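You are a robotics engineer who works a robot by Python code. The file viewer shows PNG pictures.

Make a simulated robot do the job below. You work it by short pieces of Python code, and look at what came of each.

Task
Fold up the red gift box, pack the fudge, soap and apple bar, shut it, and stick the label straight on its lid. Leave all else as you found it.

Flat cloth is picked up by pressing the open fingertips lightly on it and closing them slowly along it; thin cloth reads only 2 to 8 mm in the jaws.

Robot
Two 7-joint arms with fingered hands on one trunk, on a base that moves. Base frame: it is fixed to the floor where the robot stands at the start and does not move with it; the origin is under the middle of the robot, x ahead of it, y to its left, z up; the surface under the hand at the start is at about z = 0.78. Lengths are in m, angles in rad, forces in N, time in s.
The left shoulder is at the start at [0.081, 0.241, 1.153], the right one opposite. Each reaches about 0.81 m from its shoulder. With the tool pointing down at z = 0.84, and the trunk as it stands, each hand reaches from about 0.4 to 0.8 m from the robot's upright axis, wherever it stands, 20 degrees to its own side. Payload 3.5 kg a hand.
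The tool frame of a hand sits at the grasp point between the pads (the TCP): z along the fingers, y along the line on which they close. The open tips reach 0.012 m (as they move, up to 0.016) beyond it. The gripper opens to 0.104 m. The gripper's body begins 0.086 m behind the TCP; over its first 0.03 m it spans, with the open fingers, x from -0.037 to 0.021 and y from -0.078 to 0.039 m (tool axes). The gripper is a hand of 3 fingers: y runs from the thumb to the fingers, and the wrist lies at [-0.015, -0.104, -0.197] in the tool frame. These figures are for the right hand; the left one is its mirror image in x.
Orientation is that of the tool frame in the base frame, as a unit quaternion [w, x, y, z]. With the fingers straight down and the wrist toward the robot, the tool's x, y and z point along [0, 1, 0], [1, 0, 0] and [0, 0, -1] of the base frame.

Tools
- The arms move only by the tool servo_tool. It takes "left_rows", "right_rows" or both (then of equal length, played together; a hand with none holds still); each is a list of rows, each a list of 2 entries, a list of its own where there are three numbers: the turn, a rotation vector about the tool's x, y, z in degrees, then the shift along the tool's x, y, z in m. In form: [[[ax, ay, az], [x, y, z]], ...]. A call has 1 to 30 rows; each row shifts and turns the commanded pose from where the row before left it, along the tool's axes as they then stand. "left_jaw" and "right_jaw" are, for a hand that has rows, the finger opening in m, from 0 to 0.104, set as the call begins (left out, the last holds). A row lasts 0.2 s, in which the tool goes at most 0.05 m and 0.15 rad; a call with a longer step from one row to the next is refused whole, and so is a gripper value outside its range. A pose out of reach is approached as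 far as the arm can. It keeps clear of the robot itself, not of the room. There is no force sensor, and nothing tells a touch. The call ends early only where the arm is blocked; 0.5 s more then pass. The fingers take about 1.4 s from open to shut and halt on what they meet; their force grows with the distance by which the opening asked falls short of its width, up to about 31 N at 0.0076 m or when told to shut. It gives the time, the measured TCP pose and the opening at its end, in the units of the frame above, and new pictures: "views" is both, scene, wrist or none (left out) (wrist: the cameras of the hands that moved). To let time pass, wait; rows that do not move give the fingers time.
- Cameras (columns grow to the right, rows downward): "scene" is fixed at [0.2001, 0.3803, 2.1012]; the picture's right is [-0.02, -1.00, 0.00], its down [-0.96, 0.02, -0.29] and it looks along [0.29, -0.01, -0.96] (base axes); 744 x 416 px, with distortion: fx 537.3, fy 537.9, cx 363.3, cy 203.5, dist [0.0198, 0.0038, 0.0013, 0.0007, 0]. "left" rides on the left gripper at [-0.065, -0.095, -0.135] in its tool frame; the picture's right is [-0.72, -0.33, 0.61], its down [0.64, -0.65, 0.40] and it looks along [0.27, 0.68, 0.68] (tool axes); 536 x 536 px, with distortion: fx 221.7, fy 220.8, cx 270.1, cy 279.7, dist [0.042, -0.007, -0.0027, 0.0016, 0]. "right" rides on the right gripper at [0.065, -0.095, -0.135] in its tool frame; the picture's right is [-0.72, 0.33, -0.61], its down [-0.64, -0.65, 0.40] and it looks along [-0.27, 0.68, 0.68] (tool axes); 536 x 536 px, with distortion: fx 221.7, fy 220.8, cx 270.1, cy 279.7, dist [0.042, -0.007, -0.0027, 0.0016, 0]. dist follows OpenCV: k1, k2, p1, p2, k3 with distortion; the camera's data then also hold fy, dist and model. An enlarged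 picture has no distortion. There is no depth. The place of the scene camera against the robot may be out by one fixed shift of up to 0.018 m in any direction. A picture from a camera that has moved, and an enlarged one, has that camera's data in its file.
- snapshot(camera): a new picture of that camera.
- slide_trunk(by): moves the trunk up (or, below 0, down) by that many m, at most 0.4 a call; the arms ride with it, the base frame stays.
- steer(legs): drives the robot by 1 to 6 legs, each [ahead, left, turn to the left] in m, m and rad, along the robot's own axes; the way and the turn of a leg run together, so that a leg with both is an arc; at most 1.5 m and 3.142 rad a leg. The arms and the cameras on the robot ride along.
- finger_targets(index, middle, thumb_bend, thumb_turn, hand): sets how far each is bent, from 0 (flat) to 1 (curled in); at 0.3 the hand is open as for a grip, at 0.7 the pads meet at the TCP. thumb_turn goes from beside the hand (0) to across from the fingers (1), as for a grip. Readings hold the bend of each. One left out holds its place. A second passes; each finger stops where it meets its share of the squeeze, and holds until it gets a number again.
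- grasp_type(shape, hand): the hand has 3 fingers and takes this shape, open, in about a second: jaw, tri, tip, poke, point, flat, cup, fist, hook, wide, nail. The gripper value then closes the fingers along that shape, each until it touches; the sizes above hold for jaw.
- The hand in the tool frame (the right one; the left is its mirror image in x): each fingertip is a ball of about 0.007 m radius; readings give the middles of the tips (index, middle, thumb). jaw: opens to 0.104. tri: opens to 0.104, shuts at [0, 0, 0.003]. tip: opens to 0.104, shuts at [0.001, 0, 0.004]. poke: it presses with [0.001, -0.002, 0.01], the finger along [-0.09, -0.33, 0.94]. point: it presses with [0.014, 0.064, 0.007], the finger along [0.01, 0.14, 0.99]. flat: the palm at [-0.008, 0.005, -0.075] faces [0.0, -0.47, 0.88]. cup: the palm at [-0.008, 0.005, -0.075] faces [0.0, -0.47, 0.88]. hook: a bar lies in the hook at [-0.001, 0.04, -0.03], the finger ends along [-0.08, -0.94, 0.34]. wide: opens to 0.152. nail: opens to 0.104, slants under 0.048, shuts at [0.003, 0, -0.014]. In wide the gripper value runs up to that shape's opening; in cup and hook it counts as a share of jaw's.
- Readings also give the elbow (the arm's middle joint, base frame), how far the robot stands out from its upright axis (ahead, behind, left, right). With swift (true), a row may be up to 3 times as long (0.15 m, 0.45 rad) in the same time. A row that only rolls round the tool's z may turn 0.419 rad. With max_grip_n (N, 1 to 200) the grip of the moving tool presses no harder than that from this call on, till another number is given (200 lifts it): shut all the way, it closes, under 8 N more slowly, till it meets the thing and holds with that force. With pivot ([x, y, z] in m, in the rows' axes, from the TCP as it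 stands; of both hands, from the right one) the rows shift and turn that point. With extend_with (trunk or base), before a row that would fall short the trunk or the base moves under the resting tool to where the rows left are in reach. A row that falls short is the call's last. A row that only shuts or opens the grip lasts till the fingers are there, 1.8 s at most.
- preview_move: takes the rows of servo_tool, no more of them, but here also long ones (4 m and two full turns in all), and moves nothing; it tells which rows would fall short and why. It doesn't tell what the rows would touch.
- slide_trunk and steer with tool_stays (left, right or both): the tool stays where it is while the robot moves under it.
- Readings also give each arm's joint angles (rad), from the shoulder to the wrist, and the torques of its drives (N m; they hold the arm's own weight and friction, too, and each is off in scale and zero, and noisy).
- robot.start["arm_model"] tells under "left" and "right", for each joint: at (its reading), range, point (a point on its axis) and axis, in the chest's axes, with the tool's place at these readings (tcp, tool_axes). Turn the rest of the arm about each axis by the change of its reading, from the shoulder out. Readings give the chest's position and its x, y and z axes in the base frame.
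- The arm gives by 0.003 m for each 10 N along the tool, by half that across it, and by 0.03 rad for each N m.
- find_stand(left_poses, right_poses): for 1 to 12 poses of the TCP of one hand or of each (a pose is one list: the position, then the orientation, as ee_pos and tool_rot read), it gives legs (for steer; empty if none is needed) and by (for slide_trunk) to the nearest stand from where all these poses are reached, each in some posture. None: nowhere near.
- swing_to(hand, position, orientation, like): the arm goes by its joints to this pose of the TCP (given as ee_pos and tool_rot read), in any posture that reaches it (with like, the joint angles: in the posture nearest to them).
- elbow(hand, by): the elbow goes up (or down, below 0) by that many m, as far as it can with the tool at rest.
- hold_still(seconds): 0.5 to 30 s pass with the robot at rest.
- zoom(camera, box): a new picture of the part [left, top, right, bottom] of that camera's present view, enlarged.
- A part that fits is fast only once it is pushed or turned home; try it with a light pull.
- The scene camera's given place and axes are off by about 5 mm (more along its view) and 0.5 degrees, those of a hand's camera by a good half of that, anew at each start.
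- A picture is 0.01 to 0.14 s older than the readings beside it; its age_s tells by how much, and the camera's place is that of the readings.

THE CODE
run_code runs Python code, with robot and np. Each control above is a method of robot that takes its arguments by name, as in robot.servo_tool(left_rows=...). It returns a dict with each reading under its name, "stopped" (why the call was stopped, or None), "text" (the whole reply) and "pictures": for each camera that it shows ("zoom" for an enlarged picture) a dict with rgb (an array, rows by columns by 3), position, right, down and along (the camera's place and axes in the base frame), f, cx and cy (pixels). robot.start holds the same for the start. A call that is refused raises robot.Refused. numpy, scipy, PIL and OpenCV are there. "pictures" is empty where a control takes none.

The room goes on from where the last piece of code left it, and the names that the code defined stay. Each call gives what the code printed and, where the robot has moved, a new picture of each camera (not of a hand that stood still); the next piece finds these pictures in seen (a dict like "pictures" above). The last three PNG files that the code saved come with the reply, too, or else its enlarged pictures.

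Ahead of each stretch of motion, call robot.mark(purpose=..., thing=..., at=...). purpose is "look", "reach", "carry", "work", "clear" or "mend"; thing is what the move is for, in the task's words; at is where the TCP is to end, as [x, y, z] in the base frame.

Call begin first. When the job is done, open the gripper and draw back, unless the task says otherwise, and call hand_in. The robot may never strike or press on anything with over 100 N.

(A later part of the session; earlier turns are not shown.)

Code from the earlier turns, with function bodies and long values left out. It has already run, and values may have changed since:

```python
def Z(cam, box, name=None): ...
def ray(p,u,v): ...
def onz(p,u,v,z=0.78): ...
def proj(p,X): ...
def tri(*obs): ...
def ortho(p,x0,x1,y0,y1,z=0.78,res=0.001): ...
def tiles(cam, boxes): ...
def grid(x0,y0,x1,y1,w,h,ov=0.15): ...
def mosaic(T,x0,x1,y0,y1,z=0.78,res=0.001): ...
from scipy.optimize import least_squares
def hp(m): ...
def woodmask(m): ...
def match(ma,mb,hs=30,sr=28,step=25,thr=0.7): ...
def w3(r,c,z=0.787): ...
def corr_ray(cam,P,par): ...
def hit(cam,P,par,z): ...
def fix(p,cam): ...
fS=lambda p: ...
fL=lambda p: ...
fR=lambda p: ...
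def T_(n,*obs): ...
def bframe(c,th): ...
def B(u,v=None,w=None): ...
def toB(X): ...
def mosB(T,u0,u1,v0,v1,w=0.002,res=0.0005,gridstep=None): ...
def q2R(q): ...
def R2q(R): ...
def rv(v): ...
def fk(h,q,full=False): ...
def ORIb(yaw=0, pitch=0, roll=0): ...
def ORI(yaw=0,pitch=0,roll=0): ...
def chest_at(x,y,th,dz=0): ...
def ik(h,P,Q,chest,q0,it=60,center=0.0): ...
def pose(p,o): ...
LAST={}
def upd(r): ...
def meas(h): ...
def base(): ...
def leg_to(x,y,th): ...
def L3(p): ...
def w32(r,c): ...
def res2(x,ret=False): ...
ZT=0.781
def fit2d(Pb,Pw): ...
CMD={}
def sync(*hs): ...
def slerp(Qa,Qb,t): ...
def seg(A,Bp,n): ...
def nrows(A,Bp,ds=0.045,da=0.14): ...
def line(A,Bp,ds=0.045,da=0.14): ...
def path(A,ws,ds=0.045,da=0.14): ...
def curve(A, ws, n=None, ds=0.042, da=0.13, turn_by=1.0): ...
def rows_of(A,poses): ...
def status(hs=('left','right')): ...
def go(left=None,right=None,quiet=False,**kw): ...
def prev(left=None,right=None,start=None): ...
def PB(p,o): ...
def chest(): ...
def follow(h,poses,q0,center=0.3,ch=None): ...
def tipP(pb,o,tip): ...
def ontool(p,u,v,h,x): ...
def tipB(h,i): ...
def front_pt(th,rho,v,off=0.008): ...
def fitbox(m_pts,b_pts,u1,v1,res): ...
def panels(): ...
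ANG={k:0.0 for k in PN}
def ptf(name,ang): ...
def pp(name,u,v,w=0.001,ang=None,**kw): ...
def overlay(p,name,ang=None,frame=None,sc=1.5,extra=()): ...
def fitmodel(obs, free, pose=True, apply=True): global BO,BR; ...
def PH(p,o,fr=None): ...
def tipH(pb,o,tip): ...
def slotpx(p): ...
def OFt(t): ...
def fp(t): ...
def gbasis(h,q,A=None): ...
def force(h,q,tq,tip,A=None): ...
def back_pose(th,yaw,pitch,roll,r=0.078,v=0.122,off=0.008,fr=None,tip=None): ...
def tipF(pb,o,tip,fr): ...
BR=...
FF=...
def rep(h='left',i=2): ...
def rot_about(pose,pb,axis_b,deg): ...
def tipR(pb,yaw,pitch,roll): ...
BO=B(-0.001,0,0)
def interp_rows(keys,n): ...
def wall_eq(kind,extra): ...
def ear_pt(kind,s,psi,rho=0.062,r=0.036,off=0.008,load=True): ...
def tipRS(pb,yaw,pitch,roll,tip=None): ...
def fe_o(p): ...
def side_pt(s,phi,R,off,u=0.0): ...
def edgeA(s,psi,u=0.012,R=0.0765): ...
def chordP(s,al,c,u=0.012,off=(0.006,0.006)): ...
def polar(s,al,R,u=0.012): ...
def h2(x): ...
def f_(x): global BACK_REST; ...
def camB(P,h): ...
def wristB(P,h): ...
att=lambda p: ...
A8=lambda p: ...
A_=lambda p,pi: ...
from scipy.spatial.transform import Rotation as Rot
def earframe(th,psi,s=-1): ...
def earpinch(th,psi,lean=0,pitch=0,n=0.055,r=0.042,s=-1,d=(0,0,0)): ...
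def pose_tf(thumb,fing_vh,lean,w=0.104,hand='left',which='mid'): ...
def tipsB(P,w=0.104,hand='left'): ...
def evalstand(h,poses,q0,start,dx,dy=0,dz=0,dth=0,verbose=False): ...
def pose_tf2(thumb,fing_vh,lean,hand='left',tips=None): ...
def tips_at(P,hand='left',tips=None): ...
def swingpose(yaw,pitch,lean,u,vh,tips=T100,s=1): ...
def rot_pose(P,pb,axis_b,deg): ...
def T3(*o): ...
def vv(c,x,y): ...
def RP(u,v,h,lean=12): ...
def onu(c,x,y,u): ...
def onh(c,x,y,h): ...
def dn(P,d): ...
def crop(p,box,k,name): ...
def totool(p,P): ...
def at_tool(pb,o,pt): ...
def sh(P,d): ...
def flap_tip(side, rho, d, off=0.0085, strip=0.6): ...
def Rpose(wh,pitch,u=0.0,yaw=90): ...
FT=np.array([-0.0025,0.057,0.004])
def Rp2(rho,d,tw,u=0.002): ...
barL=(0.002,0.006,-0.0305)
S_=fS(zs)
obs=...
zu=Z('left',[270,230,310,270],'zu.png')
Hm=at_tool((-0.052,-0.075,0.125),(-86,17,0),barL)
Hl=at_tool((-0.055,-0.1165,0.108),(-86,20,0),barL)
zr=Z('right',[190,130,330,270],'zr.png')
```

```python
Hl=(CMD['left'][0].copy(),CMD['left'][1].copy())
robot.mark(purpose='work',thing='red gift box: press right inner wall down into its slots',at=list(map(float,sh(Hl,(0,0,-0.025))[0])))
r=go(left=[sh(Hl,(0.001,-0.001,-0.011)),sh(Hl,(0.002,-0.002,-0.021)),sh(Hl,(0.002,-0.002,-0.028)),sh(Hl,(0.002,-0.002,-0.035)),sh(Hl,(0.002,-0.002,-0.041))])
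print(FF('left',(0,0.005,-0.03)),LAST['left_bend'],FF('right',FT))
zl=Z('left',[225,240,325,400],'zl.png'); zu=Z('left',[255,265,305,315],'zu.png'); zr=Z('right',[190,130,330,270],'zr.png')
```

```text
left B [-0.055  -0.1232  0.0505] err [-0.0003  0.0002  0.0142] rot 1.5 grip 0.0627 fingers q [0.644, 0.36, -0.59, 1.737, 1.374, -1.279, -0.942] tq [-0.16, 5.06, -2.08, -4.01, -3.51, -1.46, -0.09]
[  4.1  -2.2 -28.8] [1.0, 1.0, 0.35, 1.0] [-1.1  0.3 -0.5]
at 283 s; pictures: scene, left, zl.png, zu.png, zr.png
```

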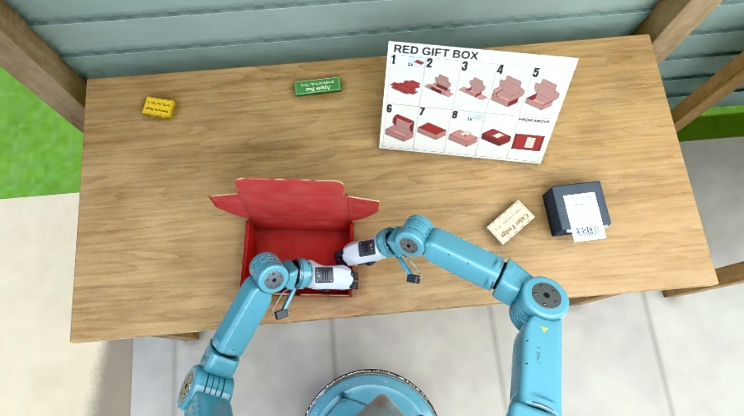

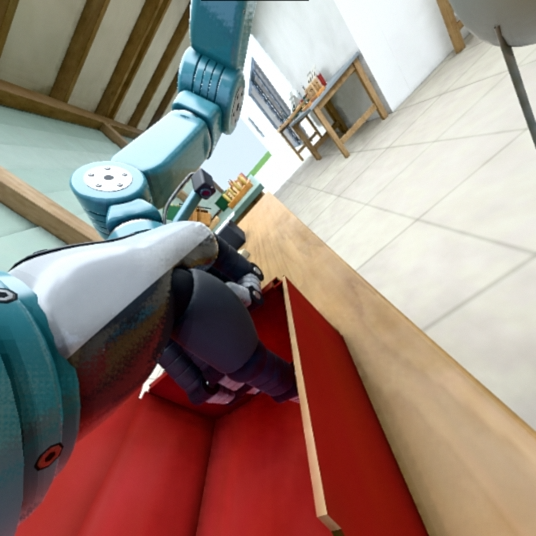

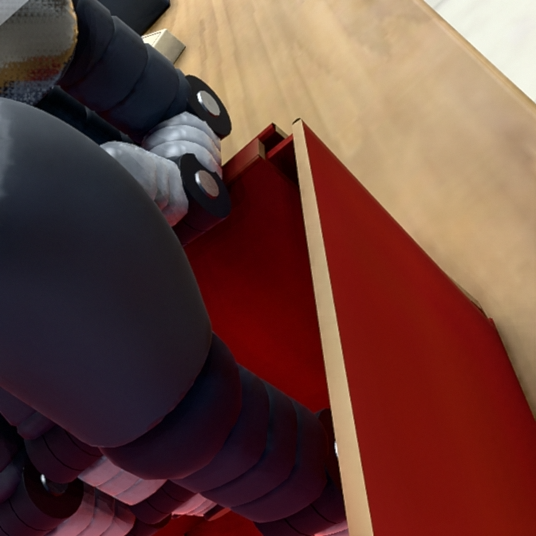

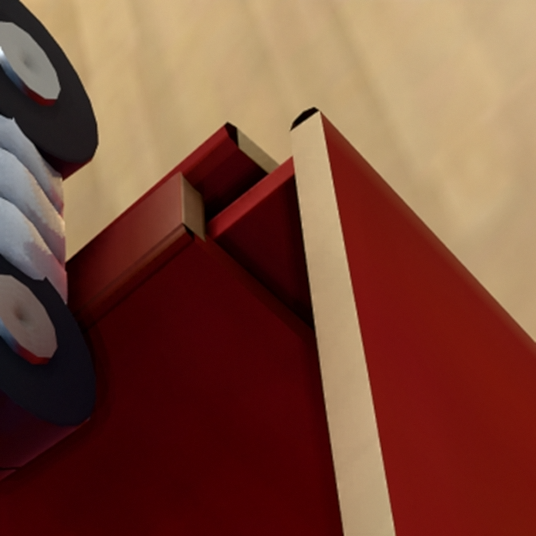

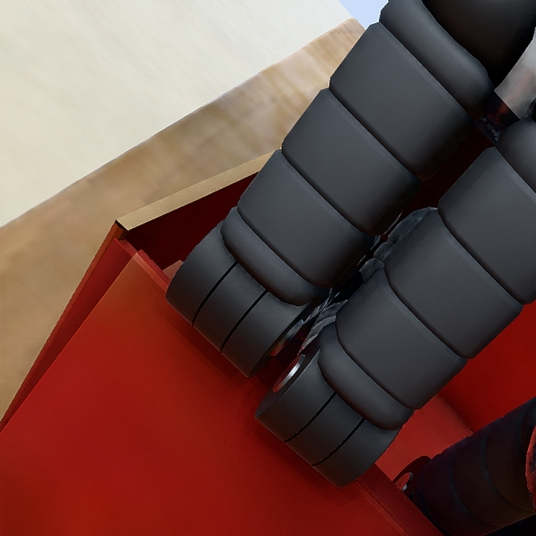

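```python
Lb=fL(zu)
a=onu(Lb,181,172,-0.0759); b=onu(Lb,184,224,-0.0759); print(a,b,'tilt',np.degrees(np.arctan2(b[2]-a[2],b[1]-a[1])))
zf=Z('scene',[450,185,574,255],'zf.png'); za=Z('scene',[256,52,380,122],'za.png'); zo=Z('scene',[98,72,222,142],'zo.png')
```

```text
[-0.0759 -0.1238  0.0797] [-0.0759 -0.1174  0.0799] tilt 1.7899106082461238
at 283 s; pictures: zf.png, za.png, zo.png
```

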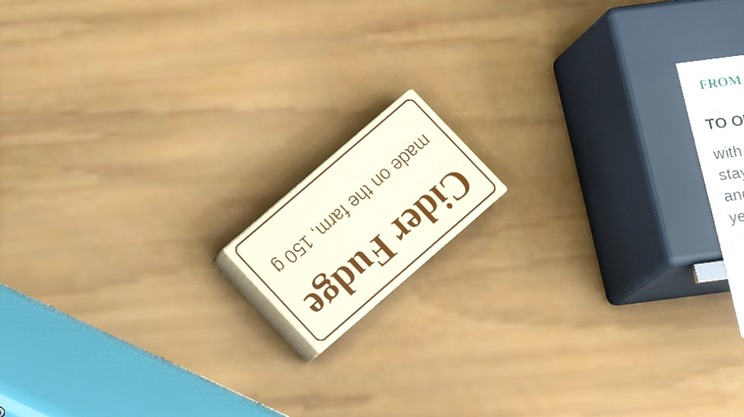

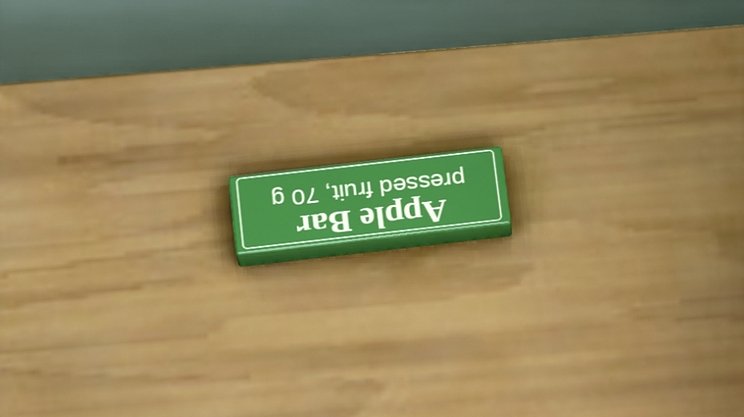

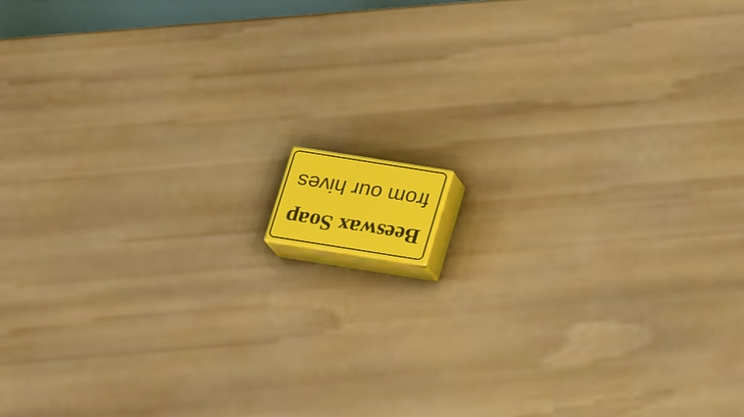

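```python
def fitblock(c,top,bot):
    # top: 4 px corners in order; bot: {index:px}
    def model(x):
        cx,cy,a,L,Wd,H=x; ex=np.array([np.cos(a),np.sin(a),0]); ey=np.array([-np.sin(a),np.cos(a),0])
        return [np.array([cx,cy,ZT])+sx*L/2*ex+sy*Wd/2*ey for sx,sy in [(1,1),(-1,1),(-1,-1),(1,-1)]],H
    P=[np.array(onz(c,x,y,ZT+0.03)) for x,y in top]; m=np.mean(P,0); d=P[0]-P[1]
    x0=[m[0],m[1],np.arctan2(d[1],d[0]),np.linalg.norm(d),np.linalg.norm(P[1]-P[2]),0.03]
    def res(x):
        C,H=model(x); r=[]
        for i,p in enumerate(top): r+=list(np.ravel(proj(c,C[i]+[0,0,H]))-p)
        for i,p in bot.items(): r+=list(np.ravel(proj(c,C[i]))-p)
        return r
    s=least_squares(res,x0); x=s.x
    print('c',np.round(x[:2],4),'ang %.1f'%np.degrees(x[2]),'size',np.round(x[3:],4),'rms',np.round(np.sqrt(np.mean(s.fun**2)),1)); return x
FUD=fitblock(fS(zf),[(413,88),(221,250),(317,352),(508,188)],{1:(213,262),2:(308,363)})
APP=fitblock(fS(za),[(502,147),(229,177),(238,252),(510,220)],{2:(239,267),3:(512,236)})
SOA=fitblock(fS(zo),[(454,170),(293,146),(263,239),(427,266)],{0:(465,187),2:(278,256),3:(438,282)})
```

```text
c [0.5214 0.0007] ang -51.8 size [0.1107 0.0569 0.0181] rms 0.8
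c [0.9154 0.4801] ang -84.4 size [0.1242 0.0377 0.0143] rms 0.7
c [0.8633 0.9038] ang -101.1 size [0.0745 0.0472 0.0161] rms 0.6
at 283 s; pictures: none, as the robot has not moved
```

```python
s=robot.snapshot(camera='scene')['pictures']['scene']
z1=Z('scene',[60,280,300,416],'z1.png'); z2=Z('scene',[260,300,470,416],'z2.png')
S0=fS(s)
for z in (0.0,0.05,0.3,0.7): print('foot',z,np.round(onz(S0,198,338,z),3),np.round(onz(S0,160,341,z),3))
for z in (0.2,0.3,0.4): print('base front',z,np.round(onz(S0,372,369,z),3),np.round(onz(S0,304,410,z),3),np.round(onz(S0,438,412,z),3))
print(LAST['stands out'],base())
for n,p in [('table FL',(71,342)),('BL',(87,78)),('FR',(717,286)),('sheet bl',(379,148)),('sheet br',(541,163))]: print(n,np.round(onz(S0,p[0],p[1],ZT),3))
for nm,Gd in [('apple',APP),('soap',SOA)]:
    a=Gd[2]+np.pi/2; R=Rot.from_euler('z',a).as_matrix()@np.array([[0,1,0],[1,0,0],[0,0,-1.]])
    r=robot.find_stand(left_poses=[[Gd[0],Gd[1],0.79]+list(map(float,R2q(R)))]); print(nm,r['text'][:300])
```

```text
foot 0.0 [0.305 0.998 0.   ] [0.299 1.14  0.   ]
foot 0.05 [0.303 0.983 0.05 ] [0.296 1.121 0.05 ]
foot 0.3 [0.289 0.909 0.3  ] [0.284 1.03  0.3  ]
foot 0.7 [0.268 0.79  0.7  ] [0.264 0.885 0.7  ]
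base front 0.2 [0.177 0.348 0.2  ] [0.055 0.576 0.2  ] [0.037 0.135 0.2  ]
base front 0.3 [0.178 0.349 0.3  ] [0.062 0.565 0.3  ] [0.045 0.148 0.3  ]
base front 0.4 [0.178 0.351 0.4  ] [0.07  0.555 0.4  ] [0.053 0.161 0.4  ]
[0.557, 0.24, 0.403, 0.419] [-0.0611  0.3593  0.064 ]
table FL [0.264 1.063 0.781]
BL [0.962 1.109 0.781]
FR [ 0.354 -0.482  0.781]
sheet bl [0.735 0.32  0.781]
sheet br [ 0.682 -0.1    0.781]
apple legs: [[0.15, 0.0, 0.0], [0.0, 0.0, -1.047]]
by: -0.1
soap legs: [[0.225, 0.3, 0.0], [0.0, 0.0, -0.524]]
by: 0.0
at 283 s; pictures: scene, z1.png, z2.png
```

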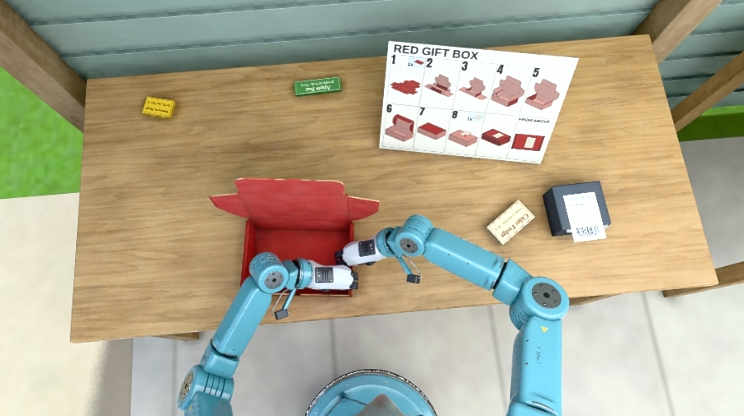

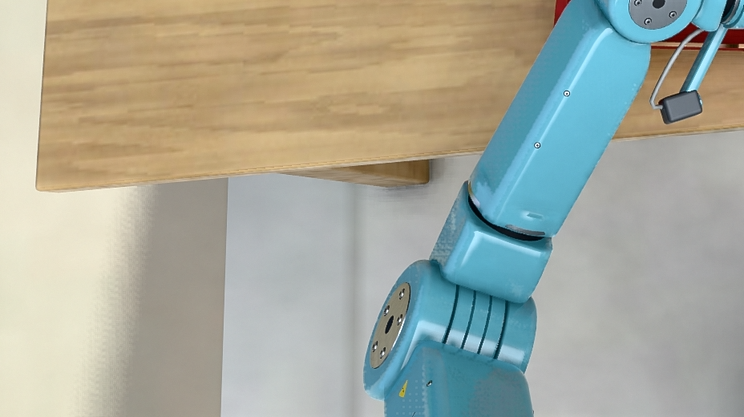

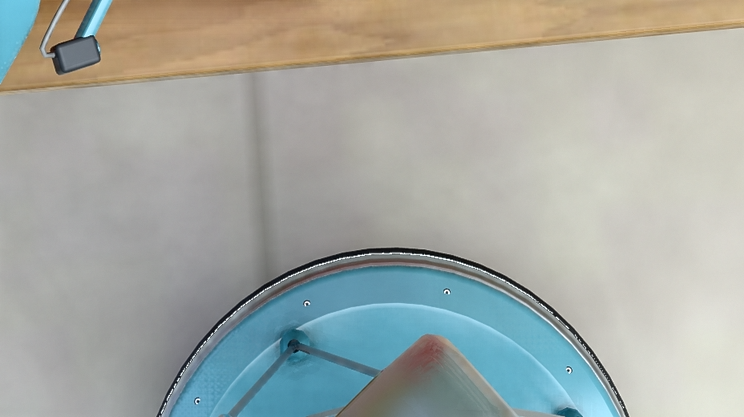

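```python
def WO(yaw,pitch=0,roll=0): return BR.T@ORI(yaw,pitch,roll)   # orientation with yaw given in the base frame
def WP(p,o): return (np.array(p,float),WO(*o))
print(np.round(WO(0),2))
nb=np.array([0.452,0.315,ZT]); nh=3.5
def NB(u,v,h):
    return nb+Rot.from_euler('z',nh,degrees=True).as_matrix()@np.array([u,v,h])
ys=np.degrees(SOA[2])+90; ya=np.degrees(APP[2])+90; print(ys,ya)
def lidclear(pts):
    # least distance of arm links to the lid + flaps (as a sheet)
    Rn=Rot.from_euler('z',nh,degrees=True).as_matrix(); best=9
    for a,b in zip(pts[2:6],pts[3:7]):
        for t in np.linspace(0,1,6):
            q=Rn.T@(a+(b-a)*t-nb)
            for (hv,h0,h1) in [(0.115,0.08,0.31),(0.184,0.10,0.23)]:
                hh=np.clip(q[2],h0,h1); c=np.array([0.0825+0.085*hh,np.clip(q[1],-hv,hv),hh]); best=min(best,np.linalg.norm(q-c))
    return best
ql=LAST['left_joint angles']
def trial(x,y,th,verbose=False):
    ch=chest_at(x,y,np.radians(th)); Rb=Rot.from_euler('z',th,degrees=True).as_matrix()
    p0=np.array([x,y,0])+Rb@np.array([0.42,0.2,0.93]); st=WP(p0,(th-80,15))
    park=WP(np.array([x,y,0])+Rb@np.array([0.28,0.48,0.95]),(th+10,0))
    key=[park,WP((SOA[0],SOA[1],0.88),(ys,0)),WP((SOA[0],SOA[1],0.793),(ys,0)),WP((SOA[0]-0.05,SOA[1]-0.02,0.9),(ys,0)),WP((0.5,0.62,0.92),(-55,0)),WP(NB(-0.022,0.061,0.125),(nh-90,0)),WP(NB(-0.022,0.061,0.014),(nh-90,0)),
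         WP(NB(-0.022,0.061,0.125),(nh-90,0)),WP((0.5,0.62,0.92),(-55,0)),WP((0.75,0.62,0.90),(-10,0)),WP((APP[0],APP[1],0.86),(ya,0)),WP((APP[0],APP[1],0.792),(ya,0))]
    q=ql; A=st; res=[]
    for K in key:
        out=follow('left',path(A,[K]),q,ch=ch); q=out[-1][0]; A=K
        res.append((max(o[1] for o in out),min(o[2] for o in out),min(lidclear(o[3]) for o in out),q))
    if verbose:
        for r_ in res: print('  ',np.round(r_[:3],3),np.round(r_[3],2))
    return max(r_[0] for r_ in res),min(r_[1] for r_ in res),min(r_[2] for r_ in res)
for c in [(0.09,0.60,-55),(0.09,0.62,-45),(0.10,0.58,-40),(0.09,0.65,-60),(0.11,0.55,-35),(0.09,0.55,-45)]:
    print(c,np.round(trial(*c),3))
trial(0.09,0.60,-50,True)
```

```text
[[ 0.  1.  0.]
 [ 1.  0.  0.]
 [ 0.  0. -1.]]
-11.123049425167409 5.638393181692507
(0.09, 0.6, -55) [0.375 0.    0.028]
(0.09, 0.62, -45) [0.279 0.    0.073]
(0.1, 0.58, -40) [0.28  0.    0.068]
(0.09, 0.65, -60) [0.362 0.    0.044]
(0.11, 0.55, -35) [0.267 0.    0.065]
(0.09, 0.55, -45) [0.298 0.    0.036]
   [0.    0.056 0.074] [-0.54  0.7   1.24  2.44  1.21 -1.58  0.17]
   [0.    0.184 0.292] [-0.18  0.94  1.16  1.23  0.9  -1.3  -0.28]
   [0.    0.8   0.312] [-0.1   0.85  1.04  1.08  0.89 -1.1  -0.4 ]
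   [0.    0.577 0.317] [-0.3   0.81  1.26  1.57  0.9  -1.43 -0.14]
   [0.21  0.    0.255] [-0.7   0.4   1.02  2.51  1.09 -1.51  0.16]
   [0.231 0.    0.049] [ 1.15  0.87 -1.16  2.47  0.81 -1.38  0.84]
   [0.    0.077 0.07 ] [ 0.78  0.84 -1.17  2.31  0.47 -1.18  0.71]
   [0.    0.039 0.072] [ 1.17  0.88 -1.18  2.47  0.81 -1.37  0.85]
   [0.337 0.    0.049] [ 1.03  2.57 -1.46  2.51  0.76 -0.4   0.9 ]
   [0.206 0.    0.179] [ 0.8   1.79 -0.96  2.14  0.86 -1.01  1.43]
   [0.    0.538 0.192] [ 1.18  0.85 -0.83  1.01  0.56 -1.27  1.05]
   [0.    0.804 0.17 ] [ 1.09  0.76 -0.77  0.86  0.47 -1.12  1.06]
at 283 s; pictures: none, as the robot has not moved
```

```python
Lc=PB((-0.05,-0.03,0.15),(-86,5,0))
lp=[sh(Hl,(0.002,-0.002,-0.022)),sh(Hl,(0.002,0,0.005))]+curve(sh(Hl,(0.002,0,0.005)),[sh(Hl,(0.002,0.025,0.05)),Lc],n=4)
robot.mark(purpose='clear',thing='red gift box: right wall',at=list(map(float,Lc[0])))
r=go(left=lp)
zl=Z('left',[255,225,355,325],'zl.png'); zr=Z('right',[190,170,270,250],'zr.png')
Rb=fR(zr)
```

```text
left B [-0.0513 -0.0289  0.1508] err [-0.0013  0.0011  0.0008] rot 0.3 grip 0.0627 fingers q [0.923, 0.513, -0.532, 1.866, 1.457, -1.634, -0.663] tq [11.35, 1.31, 3.47, 2.05, 0.41, 0.28, 0.04]
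at 284 s; pictures: scene, left, zl.png, zr.png
```

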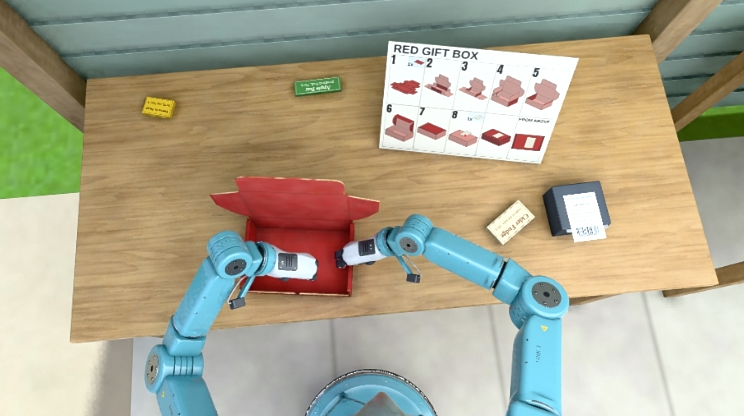

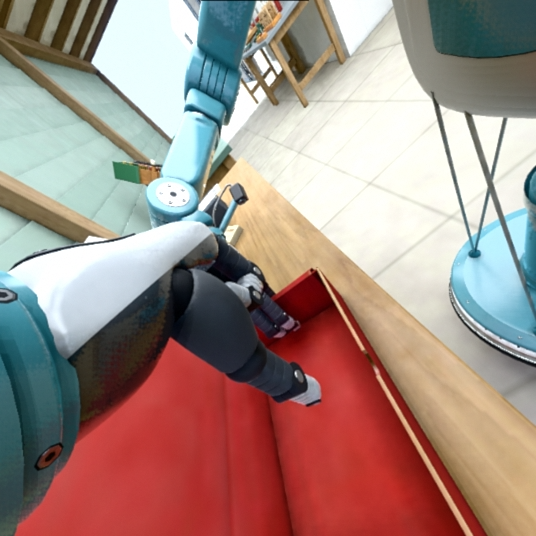

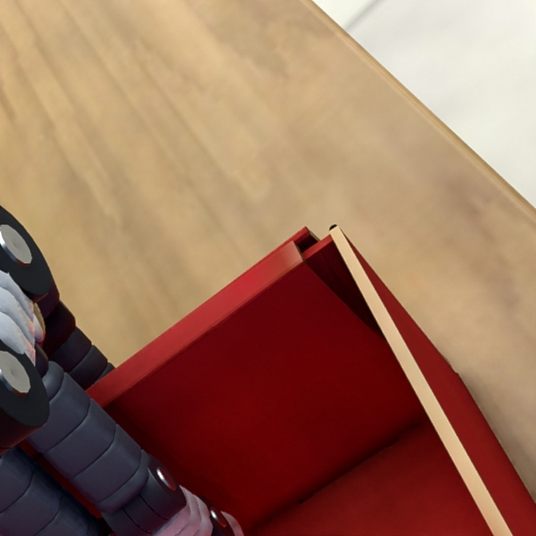

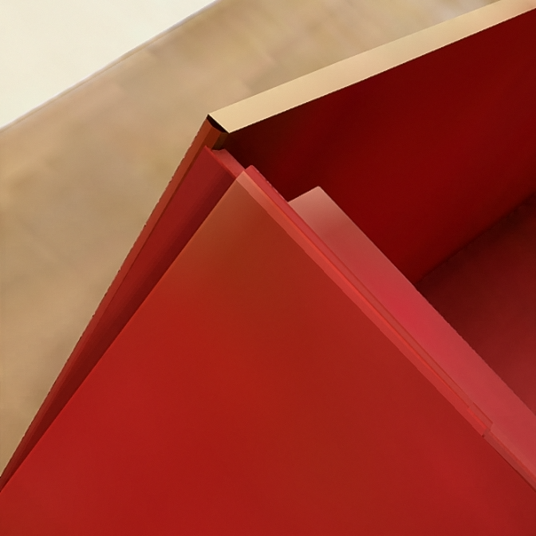

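```python
Rn=Rot.from_euler('z',nh,degrees=True).as_matrix()
T=Rn@BR.T
Pn=(nb+T@(CMD['right'][0]-BO),T@CMD['right'][1])
n=10
ss=[(1-np.cos(np.pi*(i+1)/n))/2 for i in range(n)]
def mix(A,Bp,s):
    rv_=Rot.from_matrix(A[1].T@Bp[1]).as_rotvec()
    return (A[0]+(Bp[0]-A[0])*s, A[1]@Rot.from_rotvec(rv_*s).as_matrix())
rp=[mix(CMD['right'],Pn,s) for s in ss]
Lpark=WP((0.34,0.68,0.95),(-18,0))
lp=seg(CMD['left'],Lpark,n)
print(robot.preview_move(left_rows=rows_of(CMD['left'],lp),right_rows=rows_of(CMD['right'],rp))['text'][:120])
robot.mark(purpose='carry',thing='red gift box: slide it clear of the way to the apple bar',at=list(map(float,Pn[0])))
r=go(left=lp,right=rp,left_jaw=0.07,max_grip_n=200)
zs=Z('scene',[270,165,530,330],'zs.png')
```

```text
every row is in reach
left fingertips at the last pose, as now bent (base frame): [[0.331, 0.677, 1.008], [0.335, 0.692,
left B [-0.1039  0.1525  0.1677] err [-0.0024  0.0004 -0.0013] rot 0.2 grip 0.069 jaw q [0.382, 1.002, 0.037, 2.386, 1.1, -1.55, 0.346] tq [6.13, 6.56, 3.95, 1.1, -0.22, 0.52, 0.03]
right B [ 0.0395 -0.3379  0.0273] err [-0.0007  0.0008  0.0003] rot 0.3 grip 0.0092 jaw q [1.18, 0.815, -1.21, 1.34, 1.995, -1.185, -1.388] tq [11.99, 3.65, 5.4, 2.34, 0.62, -0.08, 0.04]
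at 288 s; pictures: scene, right, left, zs.png
```

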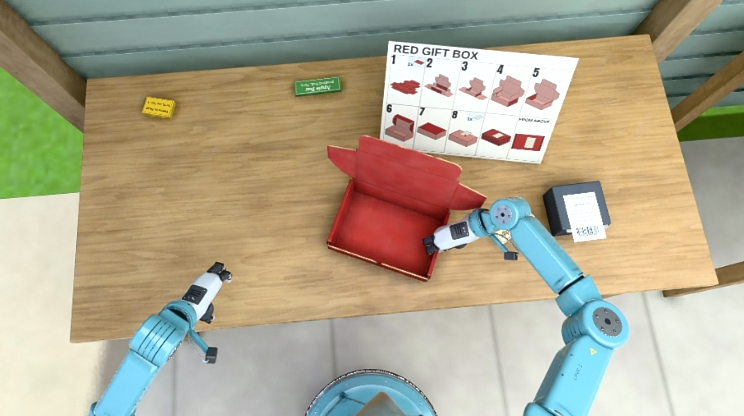

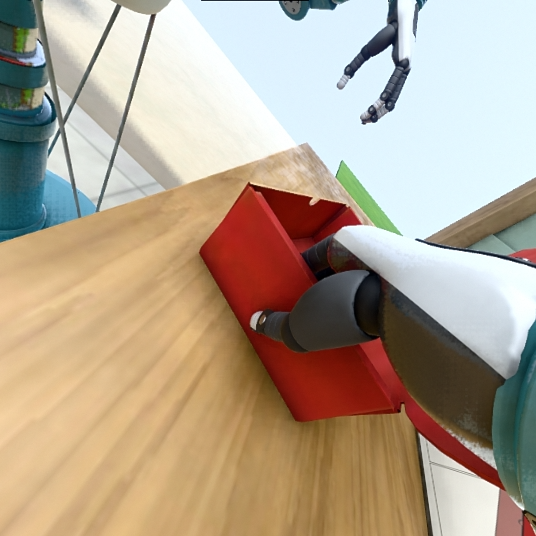

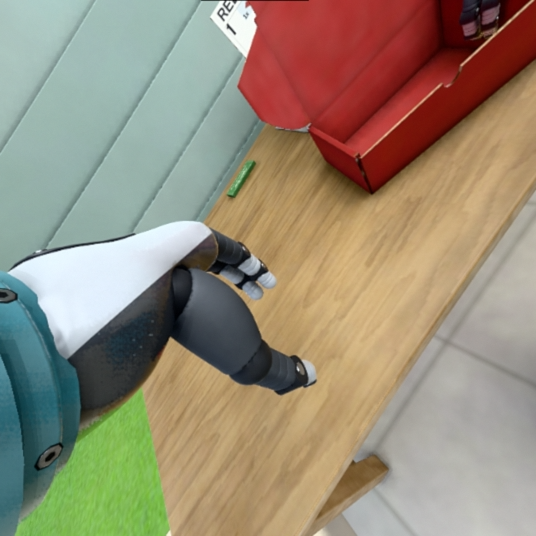

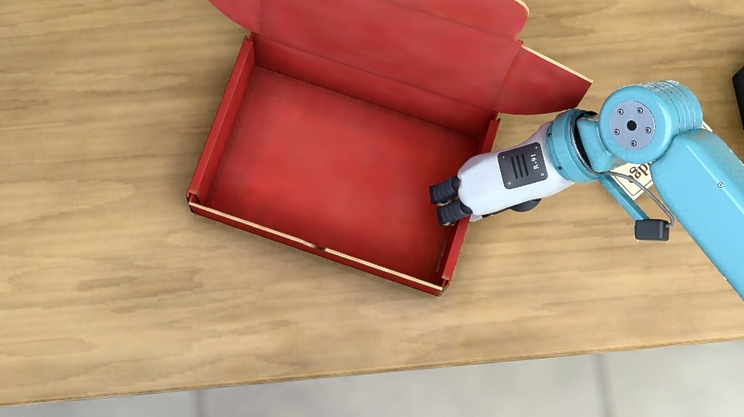

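```python
zs=Z('scene',[290,125,540,295],'zs.png'); S_=fS(zs)
BO=np.array([0.50,0.31,ZT]); BR=Rot.from_euler('z',-20,degrees=True).as_matrix()
overlay(S_,'o1.png')
print(LAST['right_fingertips'])
```

```text
[[0.0051, 0.0231, 0.0025], [-0.0122, 0.0111, 0.0034], [0.0042, 0.0005, 0.001]]
at 288 s; pictures: zs.png, o1.png
```

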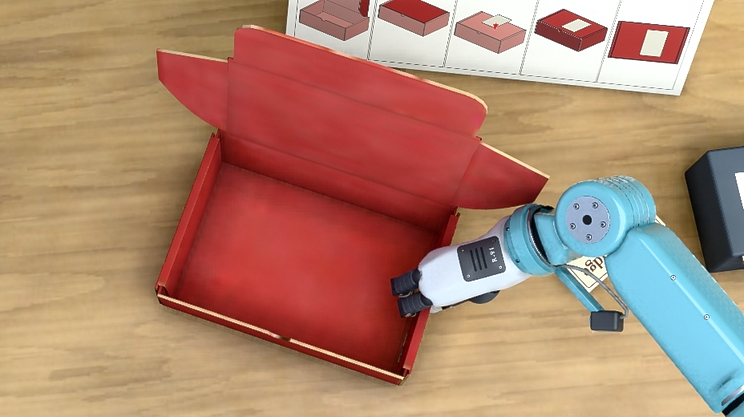

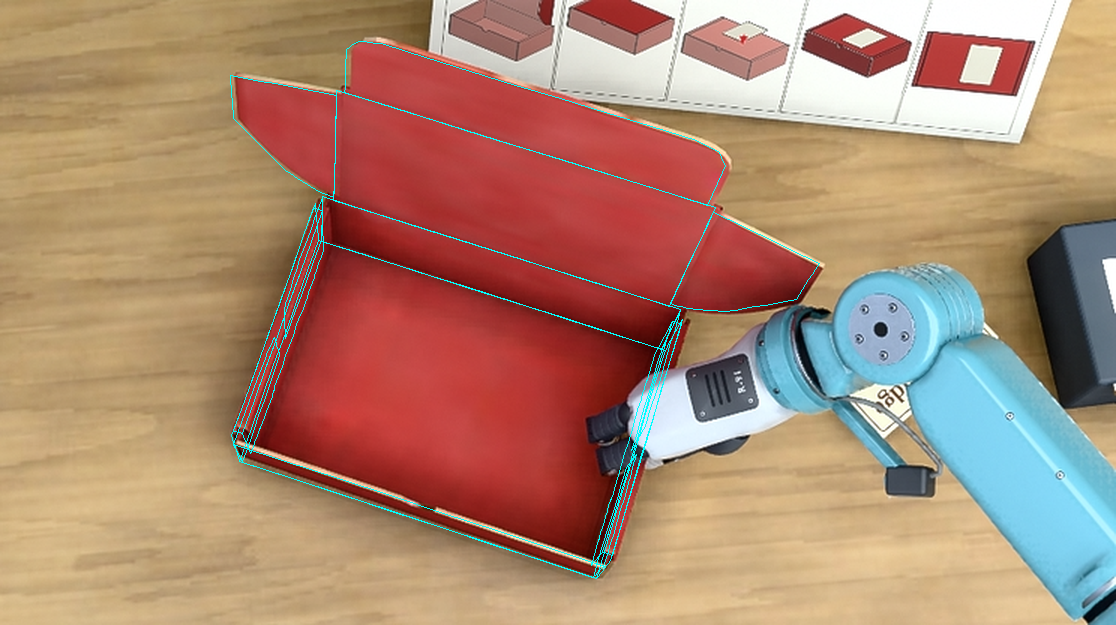

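```python
obs=[(S_,156,50,'dustL',0.288,0.1837,0.001),(S_,549,178,'dustR',0.288,-0.1837,0.001),
     (S_,212,133,'sideL',0.0825,0.2043,-0.001),(S_,460,214,'sideR',0.0825,-0.2043,-0.001),(S_,411,372,'sideR',-0.0825,-0.2043,-0.001),(S_,155,286,'sideL',-0.0825,0.2043,-0.001),
     (S_,404,378,'front',-0.1595,-0.123,0.0),(S_,158,295,'front',-0.1595,0.123,0.0)]
fitmodel(obs,['front','back'])
print('wrist',np.round(wristB(CMD['right'],'right'),3),'tcp',np.round(toB(CMD['right'][0]),4))
yf=np.degrees(FUD[2])+90
p0=CMD['right'][0].copy()
k1=WP(p0+[0,0,0.004],(90,8)); k2=WP(p0+[-0.002,-0.002,0.05],(76,5)); k3=WP(p0+[0.0,-0.025,0.095],(62,2))
Fh=WP((FUD[0],FUD[1],ZT+0.075),(yf,0))
rp=[WP(p0,(96,8)),k1]+curve(k1,[k2,k3,WP((FUD[0]-0.025,FUD[1]+0.04,ZT+0.115),(46,0)),Fh],n=9)
print(robot.preview_move(right_rows=rows_of(CMD['right'],rp))['text'][:120])
robot.mark(purpose='reach',thing='fudge',at=[float(FUD[0]),float(FUD[1]),0.792])
r=go(right=rp,right_jaw=0.078)
zr=Z('right',[170,260,380,470],'zr.png'); zs=Z('scene',[290,125,540,295],'zs.png')
```

```text
shift [ 0.0025 -0.0022] turn -0.42 {'front': 86.2, 'back': 85.9} res mm [0.6 0.4 0.6 1.4 1.  1.  0.1 0.5]
BO [0.5016 0.3071 0.781 ] heading -20.42
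wrist [ 0.081 -0.237  0.208] tcp [ 0.0049 -0.1298  0.027 ]
every row is in reach
right fingertips at the last pose, as now bent (base frame): [[0.536, 0.019, 0.854], [0.537, 0.0, 
right B [ 0.1246 -0.2797  0.0755] err [-0.0008  0.0005  0.0005] rot 0.2 grip 0.0792 jaw q [1.274, 1.197, -1.269, 1.475, 1.691, -0.822, -0.463] tq [10.73, 4.75, 5.98, 1.28, 0.26, 0.51, 0.03]
at 290 s; pictures: scene, right, zr.png, zs.png
```

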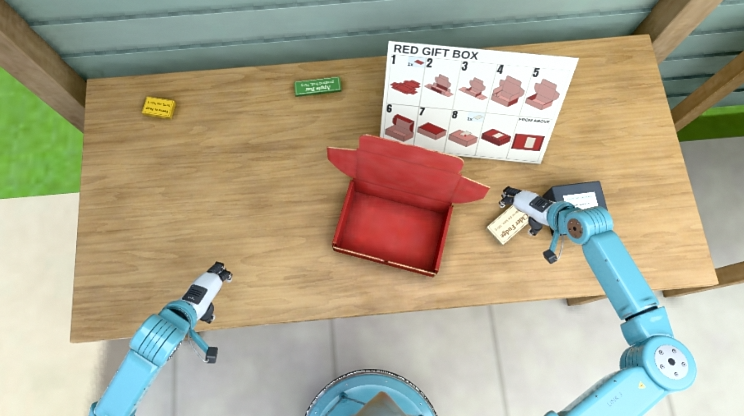

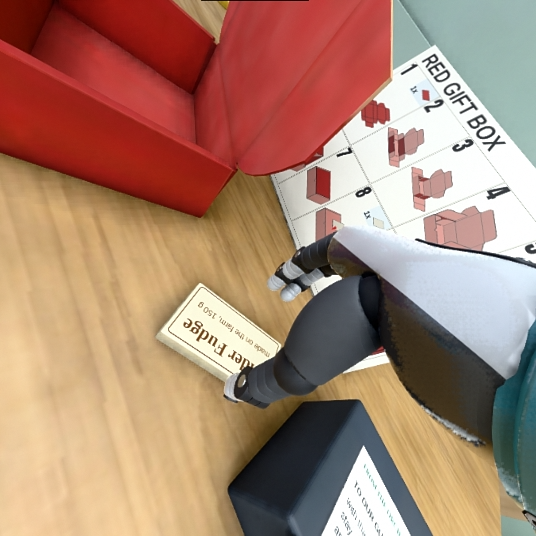

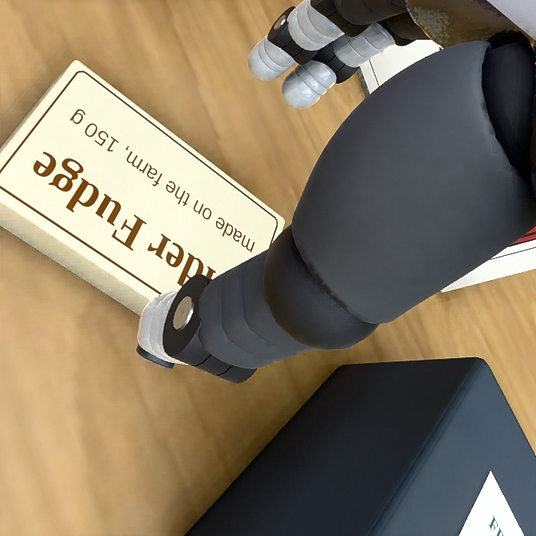

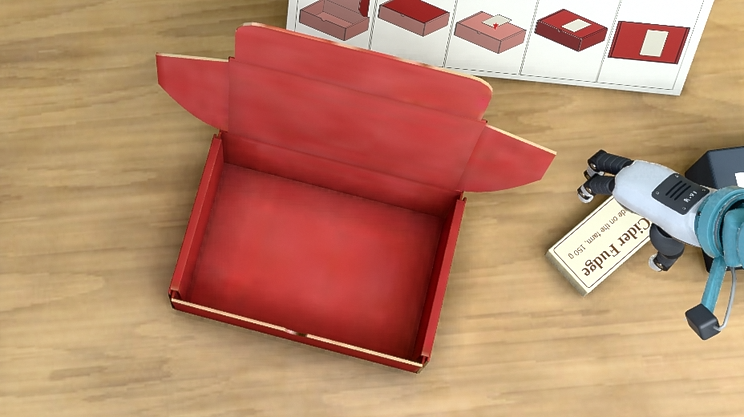

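```python
S_=fS(zs)
obs=[(S_,156,54,'dustL',0.288,0.1837,0.001),(S_,556,153,'dustR',0.288,-0.1837,0.001),
     (S_,214,134,'sideL',0.0825,0.2043,-0.001),(S_,466,198,'sideR',0.0825,-0.2043,-0.001),(S_,429,359,'sideR',-0.0825,-0.2043,-0.001),(S_,168,289,'sideL',-0.0825,0.2043,-0.001),
     (S_,421,366,'front',-0.1595,-0.123,0.0),(S_,171,299,'front',-0.1595,0.123,0.0)]
fitmodel(obs,['front','back'])
zr=Z('right',[145,260,295,410],'zr.png')
full=robot.snapshot(camera='right')['pictures']['right']
zb=Z('right',[0,0,300,300],'zb.png'); overlay(fR(zb),'o1.png',sc=1.8)
```

```text
shift [ 0.0089 -0.007 ] turn 3.91 {'front': 85.5, 'back': 85.4} res mm [1.7 1.7 1.2 1.3 0.4 1.8 1.3 0.6]
BO [0.5075 0.2975 0.781 ] heading -16.51
at 290 s; pictures: zr.png, zb.png, o1.png
```

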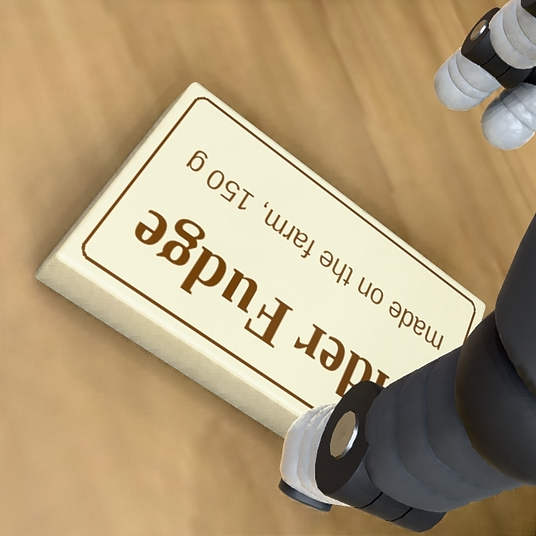

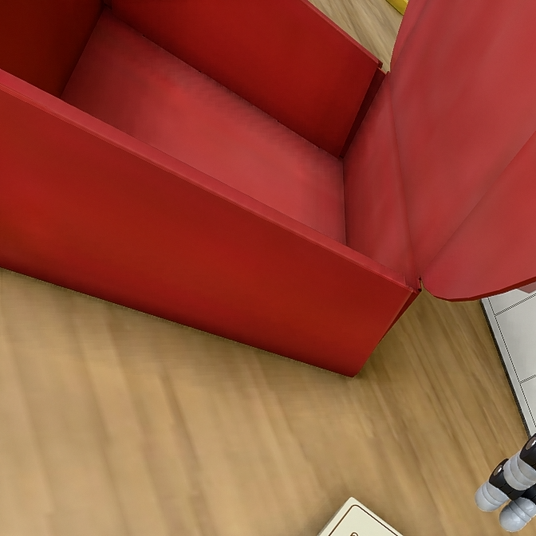

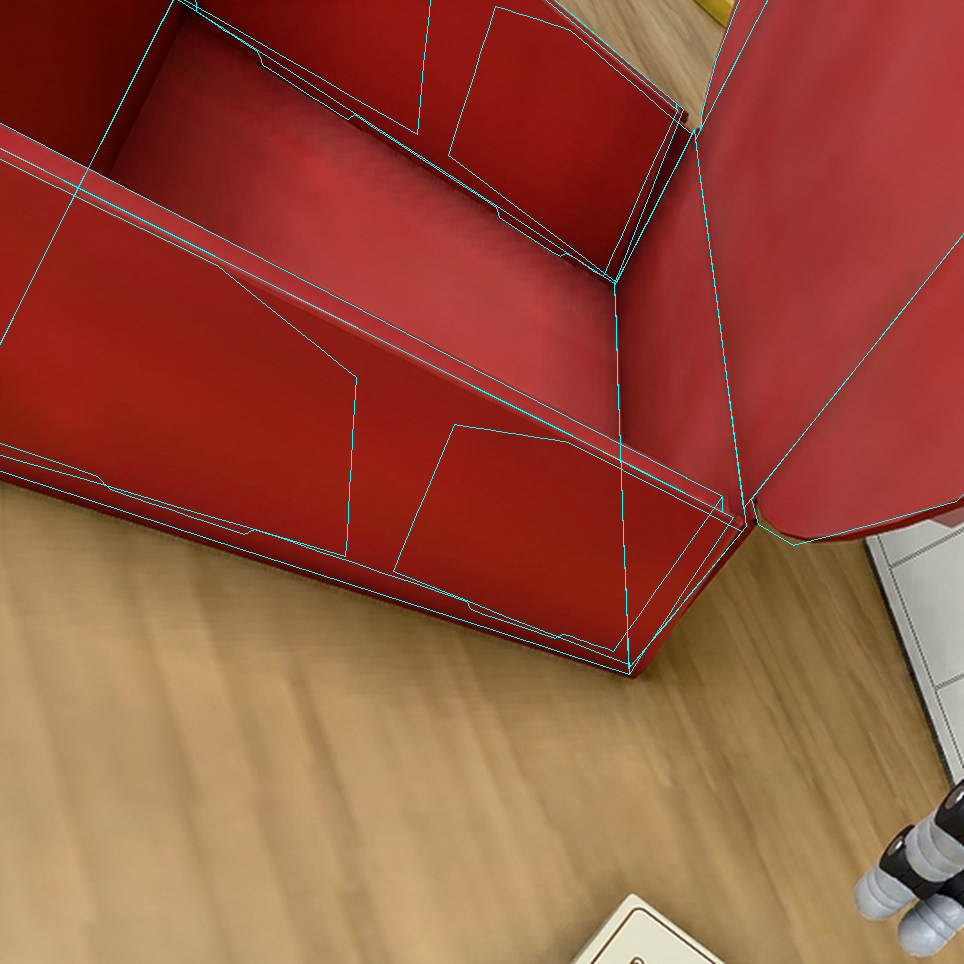

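```python
def fit2(x0,obs,prior=None):
    def corner(x,i,top):
        cx,cy,a,L,Wd,H=x; ex=np.array([np.cos(a),np.sin(a),0]); ey=np.array([-np.sin(a),np.cos(a),0])
        sx,sy=[(1,1),(-1,1),(-1,-1),(1,-1)][i]
        return np.array([cx,cy,ZT+(H if top else 0)])+sx*L/2*ex+sy*Wd/2*ey
    def res(x):
        r=[]
        for c,i,top,px,py in obs:
            w=corner(x,i,top); r+=list((np.ravel(proj(c,w))-[px,py])*np.linalg.norm(w-c['position'])/c['f']*1000)
        r+=list((x[3:5]-np.array(x0[3:5]))*1000*1.0)
        return r
    s=least_squares(res,x0,x_scale=[.001,.001,.01,.001,.001,.001]); x=s.x
    print('c',np.round(x[:2],4),'ang %.1f'%np.degrees(x[2]),'size',np.round(x[3:],4),'rms mm',np.round(np.sqrt(np.mean(s.fun**2)),2)); return x
R_=fR(zr)
FUD2=fit2(FUD,[(R_,1,1,195,81),(R_,2,1,54,257),(R_,0,1,488,306),(R_,2,0,34,277)])
```

```text
c [ 0.5248 -0.001 ] ang -51.3 size [0.1109 0.0572 0.0217] rms mm 0.42
at 290 s; pictures: none, as the robot has not moved
```

```python
yf=-51.5+90
G=WP((0.5243,-0.0005,ZT+0.0145),(yf,0))
rp=seg(CMD['right'],(G[0]+[0,0,0.028],G[1]),1)+[(G[0]+[0,0,0.010],G[1]),G]
robot.mark(purpose='reach',thing='fudge',at=list(map(float,G[0])))
r=go(right=rp)
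r=go(right=[G],right_jaw=0.0,max_grip_n=14)
print(LAST['t'],LAST['right_fingertips'],LAST['right_bend'],FF('right'))
zr=Z('right',[145,210,345,410],'zr.png')
```

```text
right B [ 0.1003 -0.2821  0.016 ] err [-0.0005 -0.0012  0.0015] rot 0.3 grip 0.0792 jaw q [1.161, 1.127, -1.271, 1.365, 1.717, -0.714, -0.565] tq [10.48, 5.89, 6.15, 1.41, 0.25, 0.35, 0.0]
right B [ 0.1001 -0.2822  0.0159] err [-0.0006 -0.0013  0.0014] rot 0.3 grip 0.053 jaw q [1.161, 1.127, -1.271, 1.365, 1.717, -0.714, -0.565] tq [10.88, 5.28, 6.41, 1.44, 0.3, 0.5, -0.02]
293.6 [[0.006, 0.0333, 0.0045], [-0.0107, 0.0346, 0.0045], [-0.0005, -0.0332, 0.0037]] [0.49, 0.49, 0.5, 1.0] [0.5 0.3 0.6]
at 294 s; pictures: scene, right, zr.png
```

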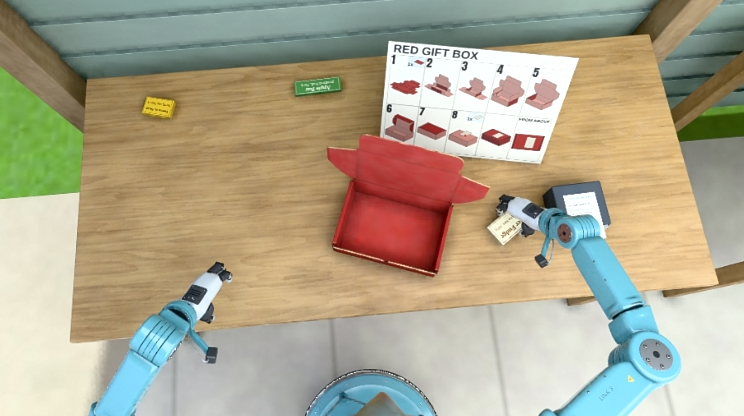

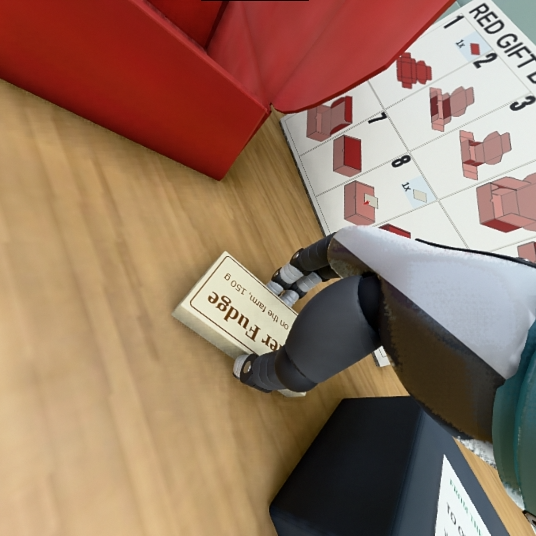

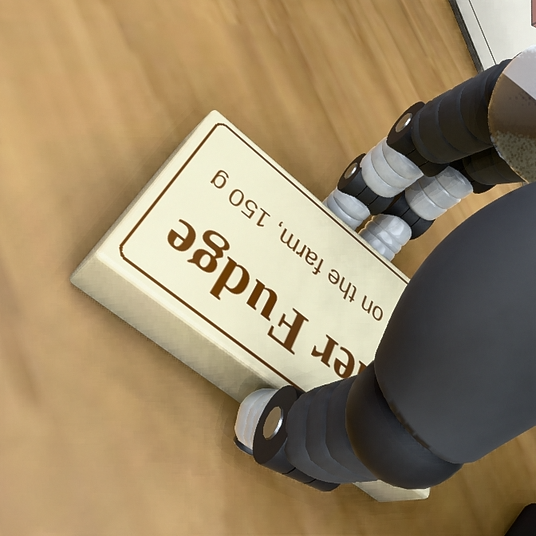

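```python
yb=np.degrees(np.arctan2(BR[1,0],BR[0,0]))
Pl=PB((0.005,-0.056,0.017),(90,0,0))
g=toB(G[0])
rp=[(G[0]+[0,0,0.012],G[1])]
rp+=curve(rp[-1],[PB((g[0]-0.02,g[1]+0.004,0.075),(60,0,0)),PB((0.015,-0.225,0.118),(76,0,0)),PB((-0.005,-0.125,0.128),(88,0,0)),PB((0.002,-0.062,0.112),(90,0,0)),PB((0.005,-0.056,0.06),(90,0,0))],n=11)
rp+=[PB((0.005,-0.056,0.033),(90,0,0)),PB((0.005,-0.056,0.022),(90,0,0)),Pl]
print([tuple(np.round(toB(p[0]),3)) for p in rp])
print(robot.preview_move(right_rows=rows_of(CMD['right'],rp))['text'][:120])
robot.mark(purpose='carry',thing='fudge',at=list(map(float,Pl[0])))
r=go(right=rp)
print(FF('right'))
zs=Z('scene',[290,125,540,295],'zs.png')
```

```text
[(np.float64(0.101), np.float64(-0.281), np.float64(0.026)), (np.float64(0.089), np.float64(-0.28), np.float64(0.06)), (np.float64(0.072), np.float64(-0.274), np.float64(0.084)), (np.float64(0.045), np.float64(-0.258), np.float64(0.102)), (np.float64(0.02), np.float64(-0.235), np.float64(0.115)), (np.float64(0.01), np.float64(-0.208), np.float64(0.121)), (np.float64(0.003), np.float64(-0.175), np.float64(0.125)), (np.float64(-0.003), np.float64(-0.14), np.float64(0.128)), (np.float64(-0.005), np.float64(-0.105), np.float64(0.127)), (np.float64(0.0), np.float64(-0.069), np.float64(0.117)), (np.float64(0.004), np.float64(-0.059), np.float64(0.099)), (np.float64(0.005), np.float64(-0.056), np.float64(0.06)), (np.float64(0.005), np.float64(-0.056), np.float64(0.033)), (np.float64(0.005), np.float64(-0.056), np.float64(0.022)), (np.float64(0.005), np.float64(-0.056), np.float64(0.017))]
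every row is in reach
right fingertips at the last pose, as now bent (base frame): [[0.5, 0.277, 0.796], [0.516, 0.273, 
right B [ 0.0034 -0.0565  0.0196] err [-0.0016 -0.0005  0.0026] rot 0.2 grip 0.0522 jaw q [1.248, 0.719, -1.323, 1.464, 1.588, -0.894, -0.646] tq [13.18, 2.07, 5.99, 1.85, 0.17, 0.32, -0.01]
[ 0.6 -0.2 -0.2]
at 297 s; pictures: scene, right, zs.png
```

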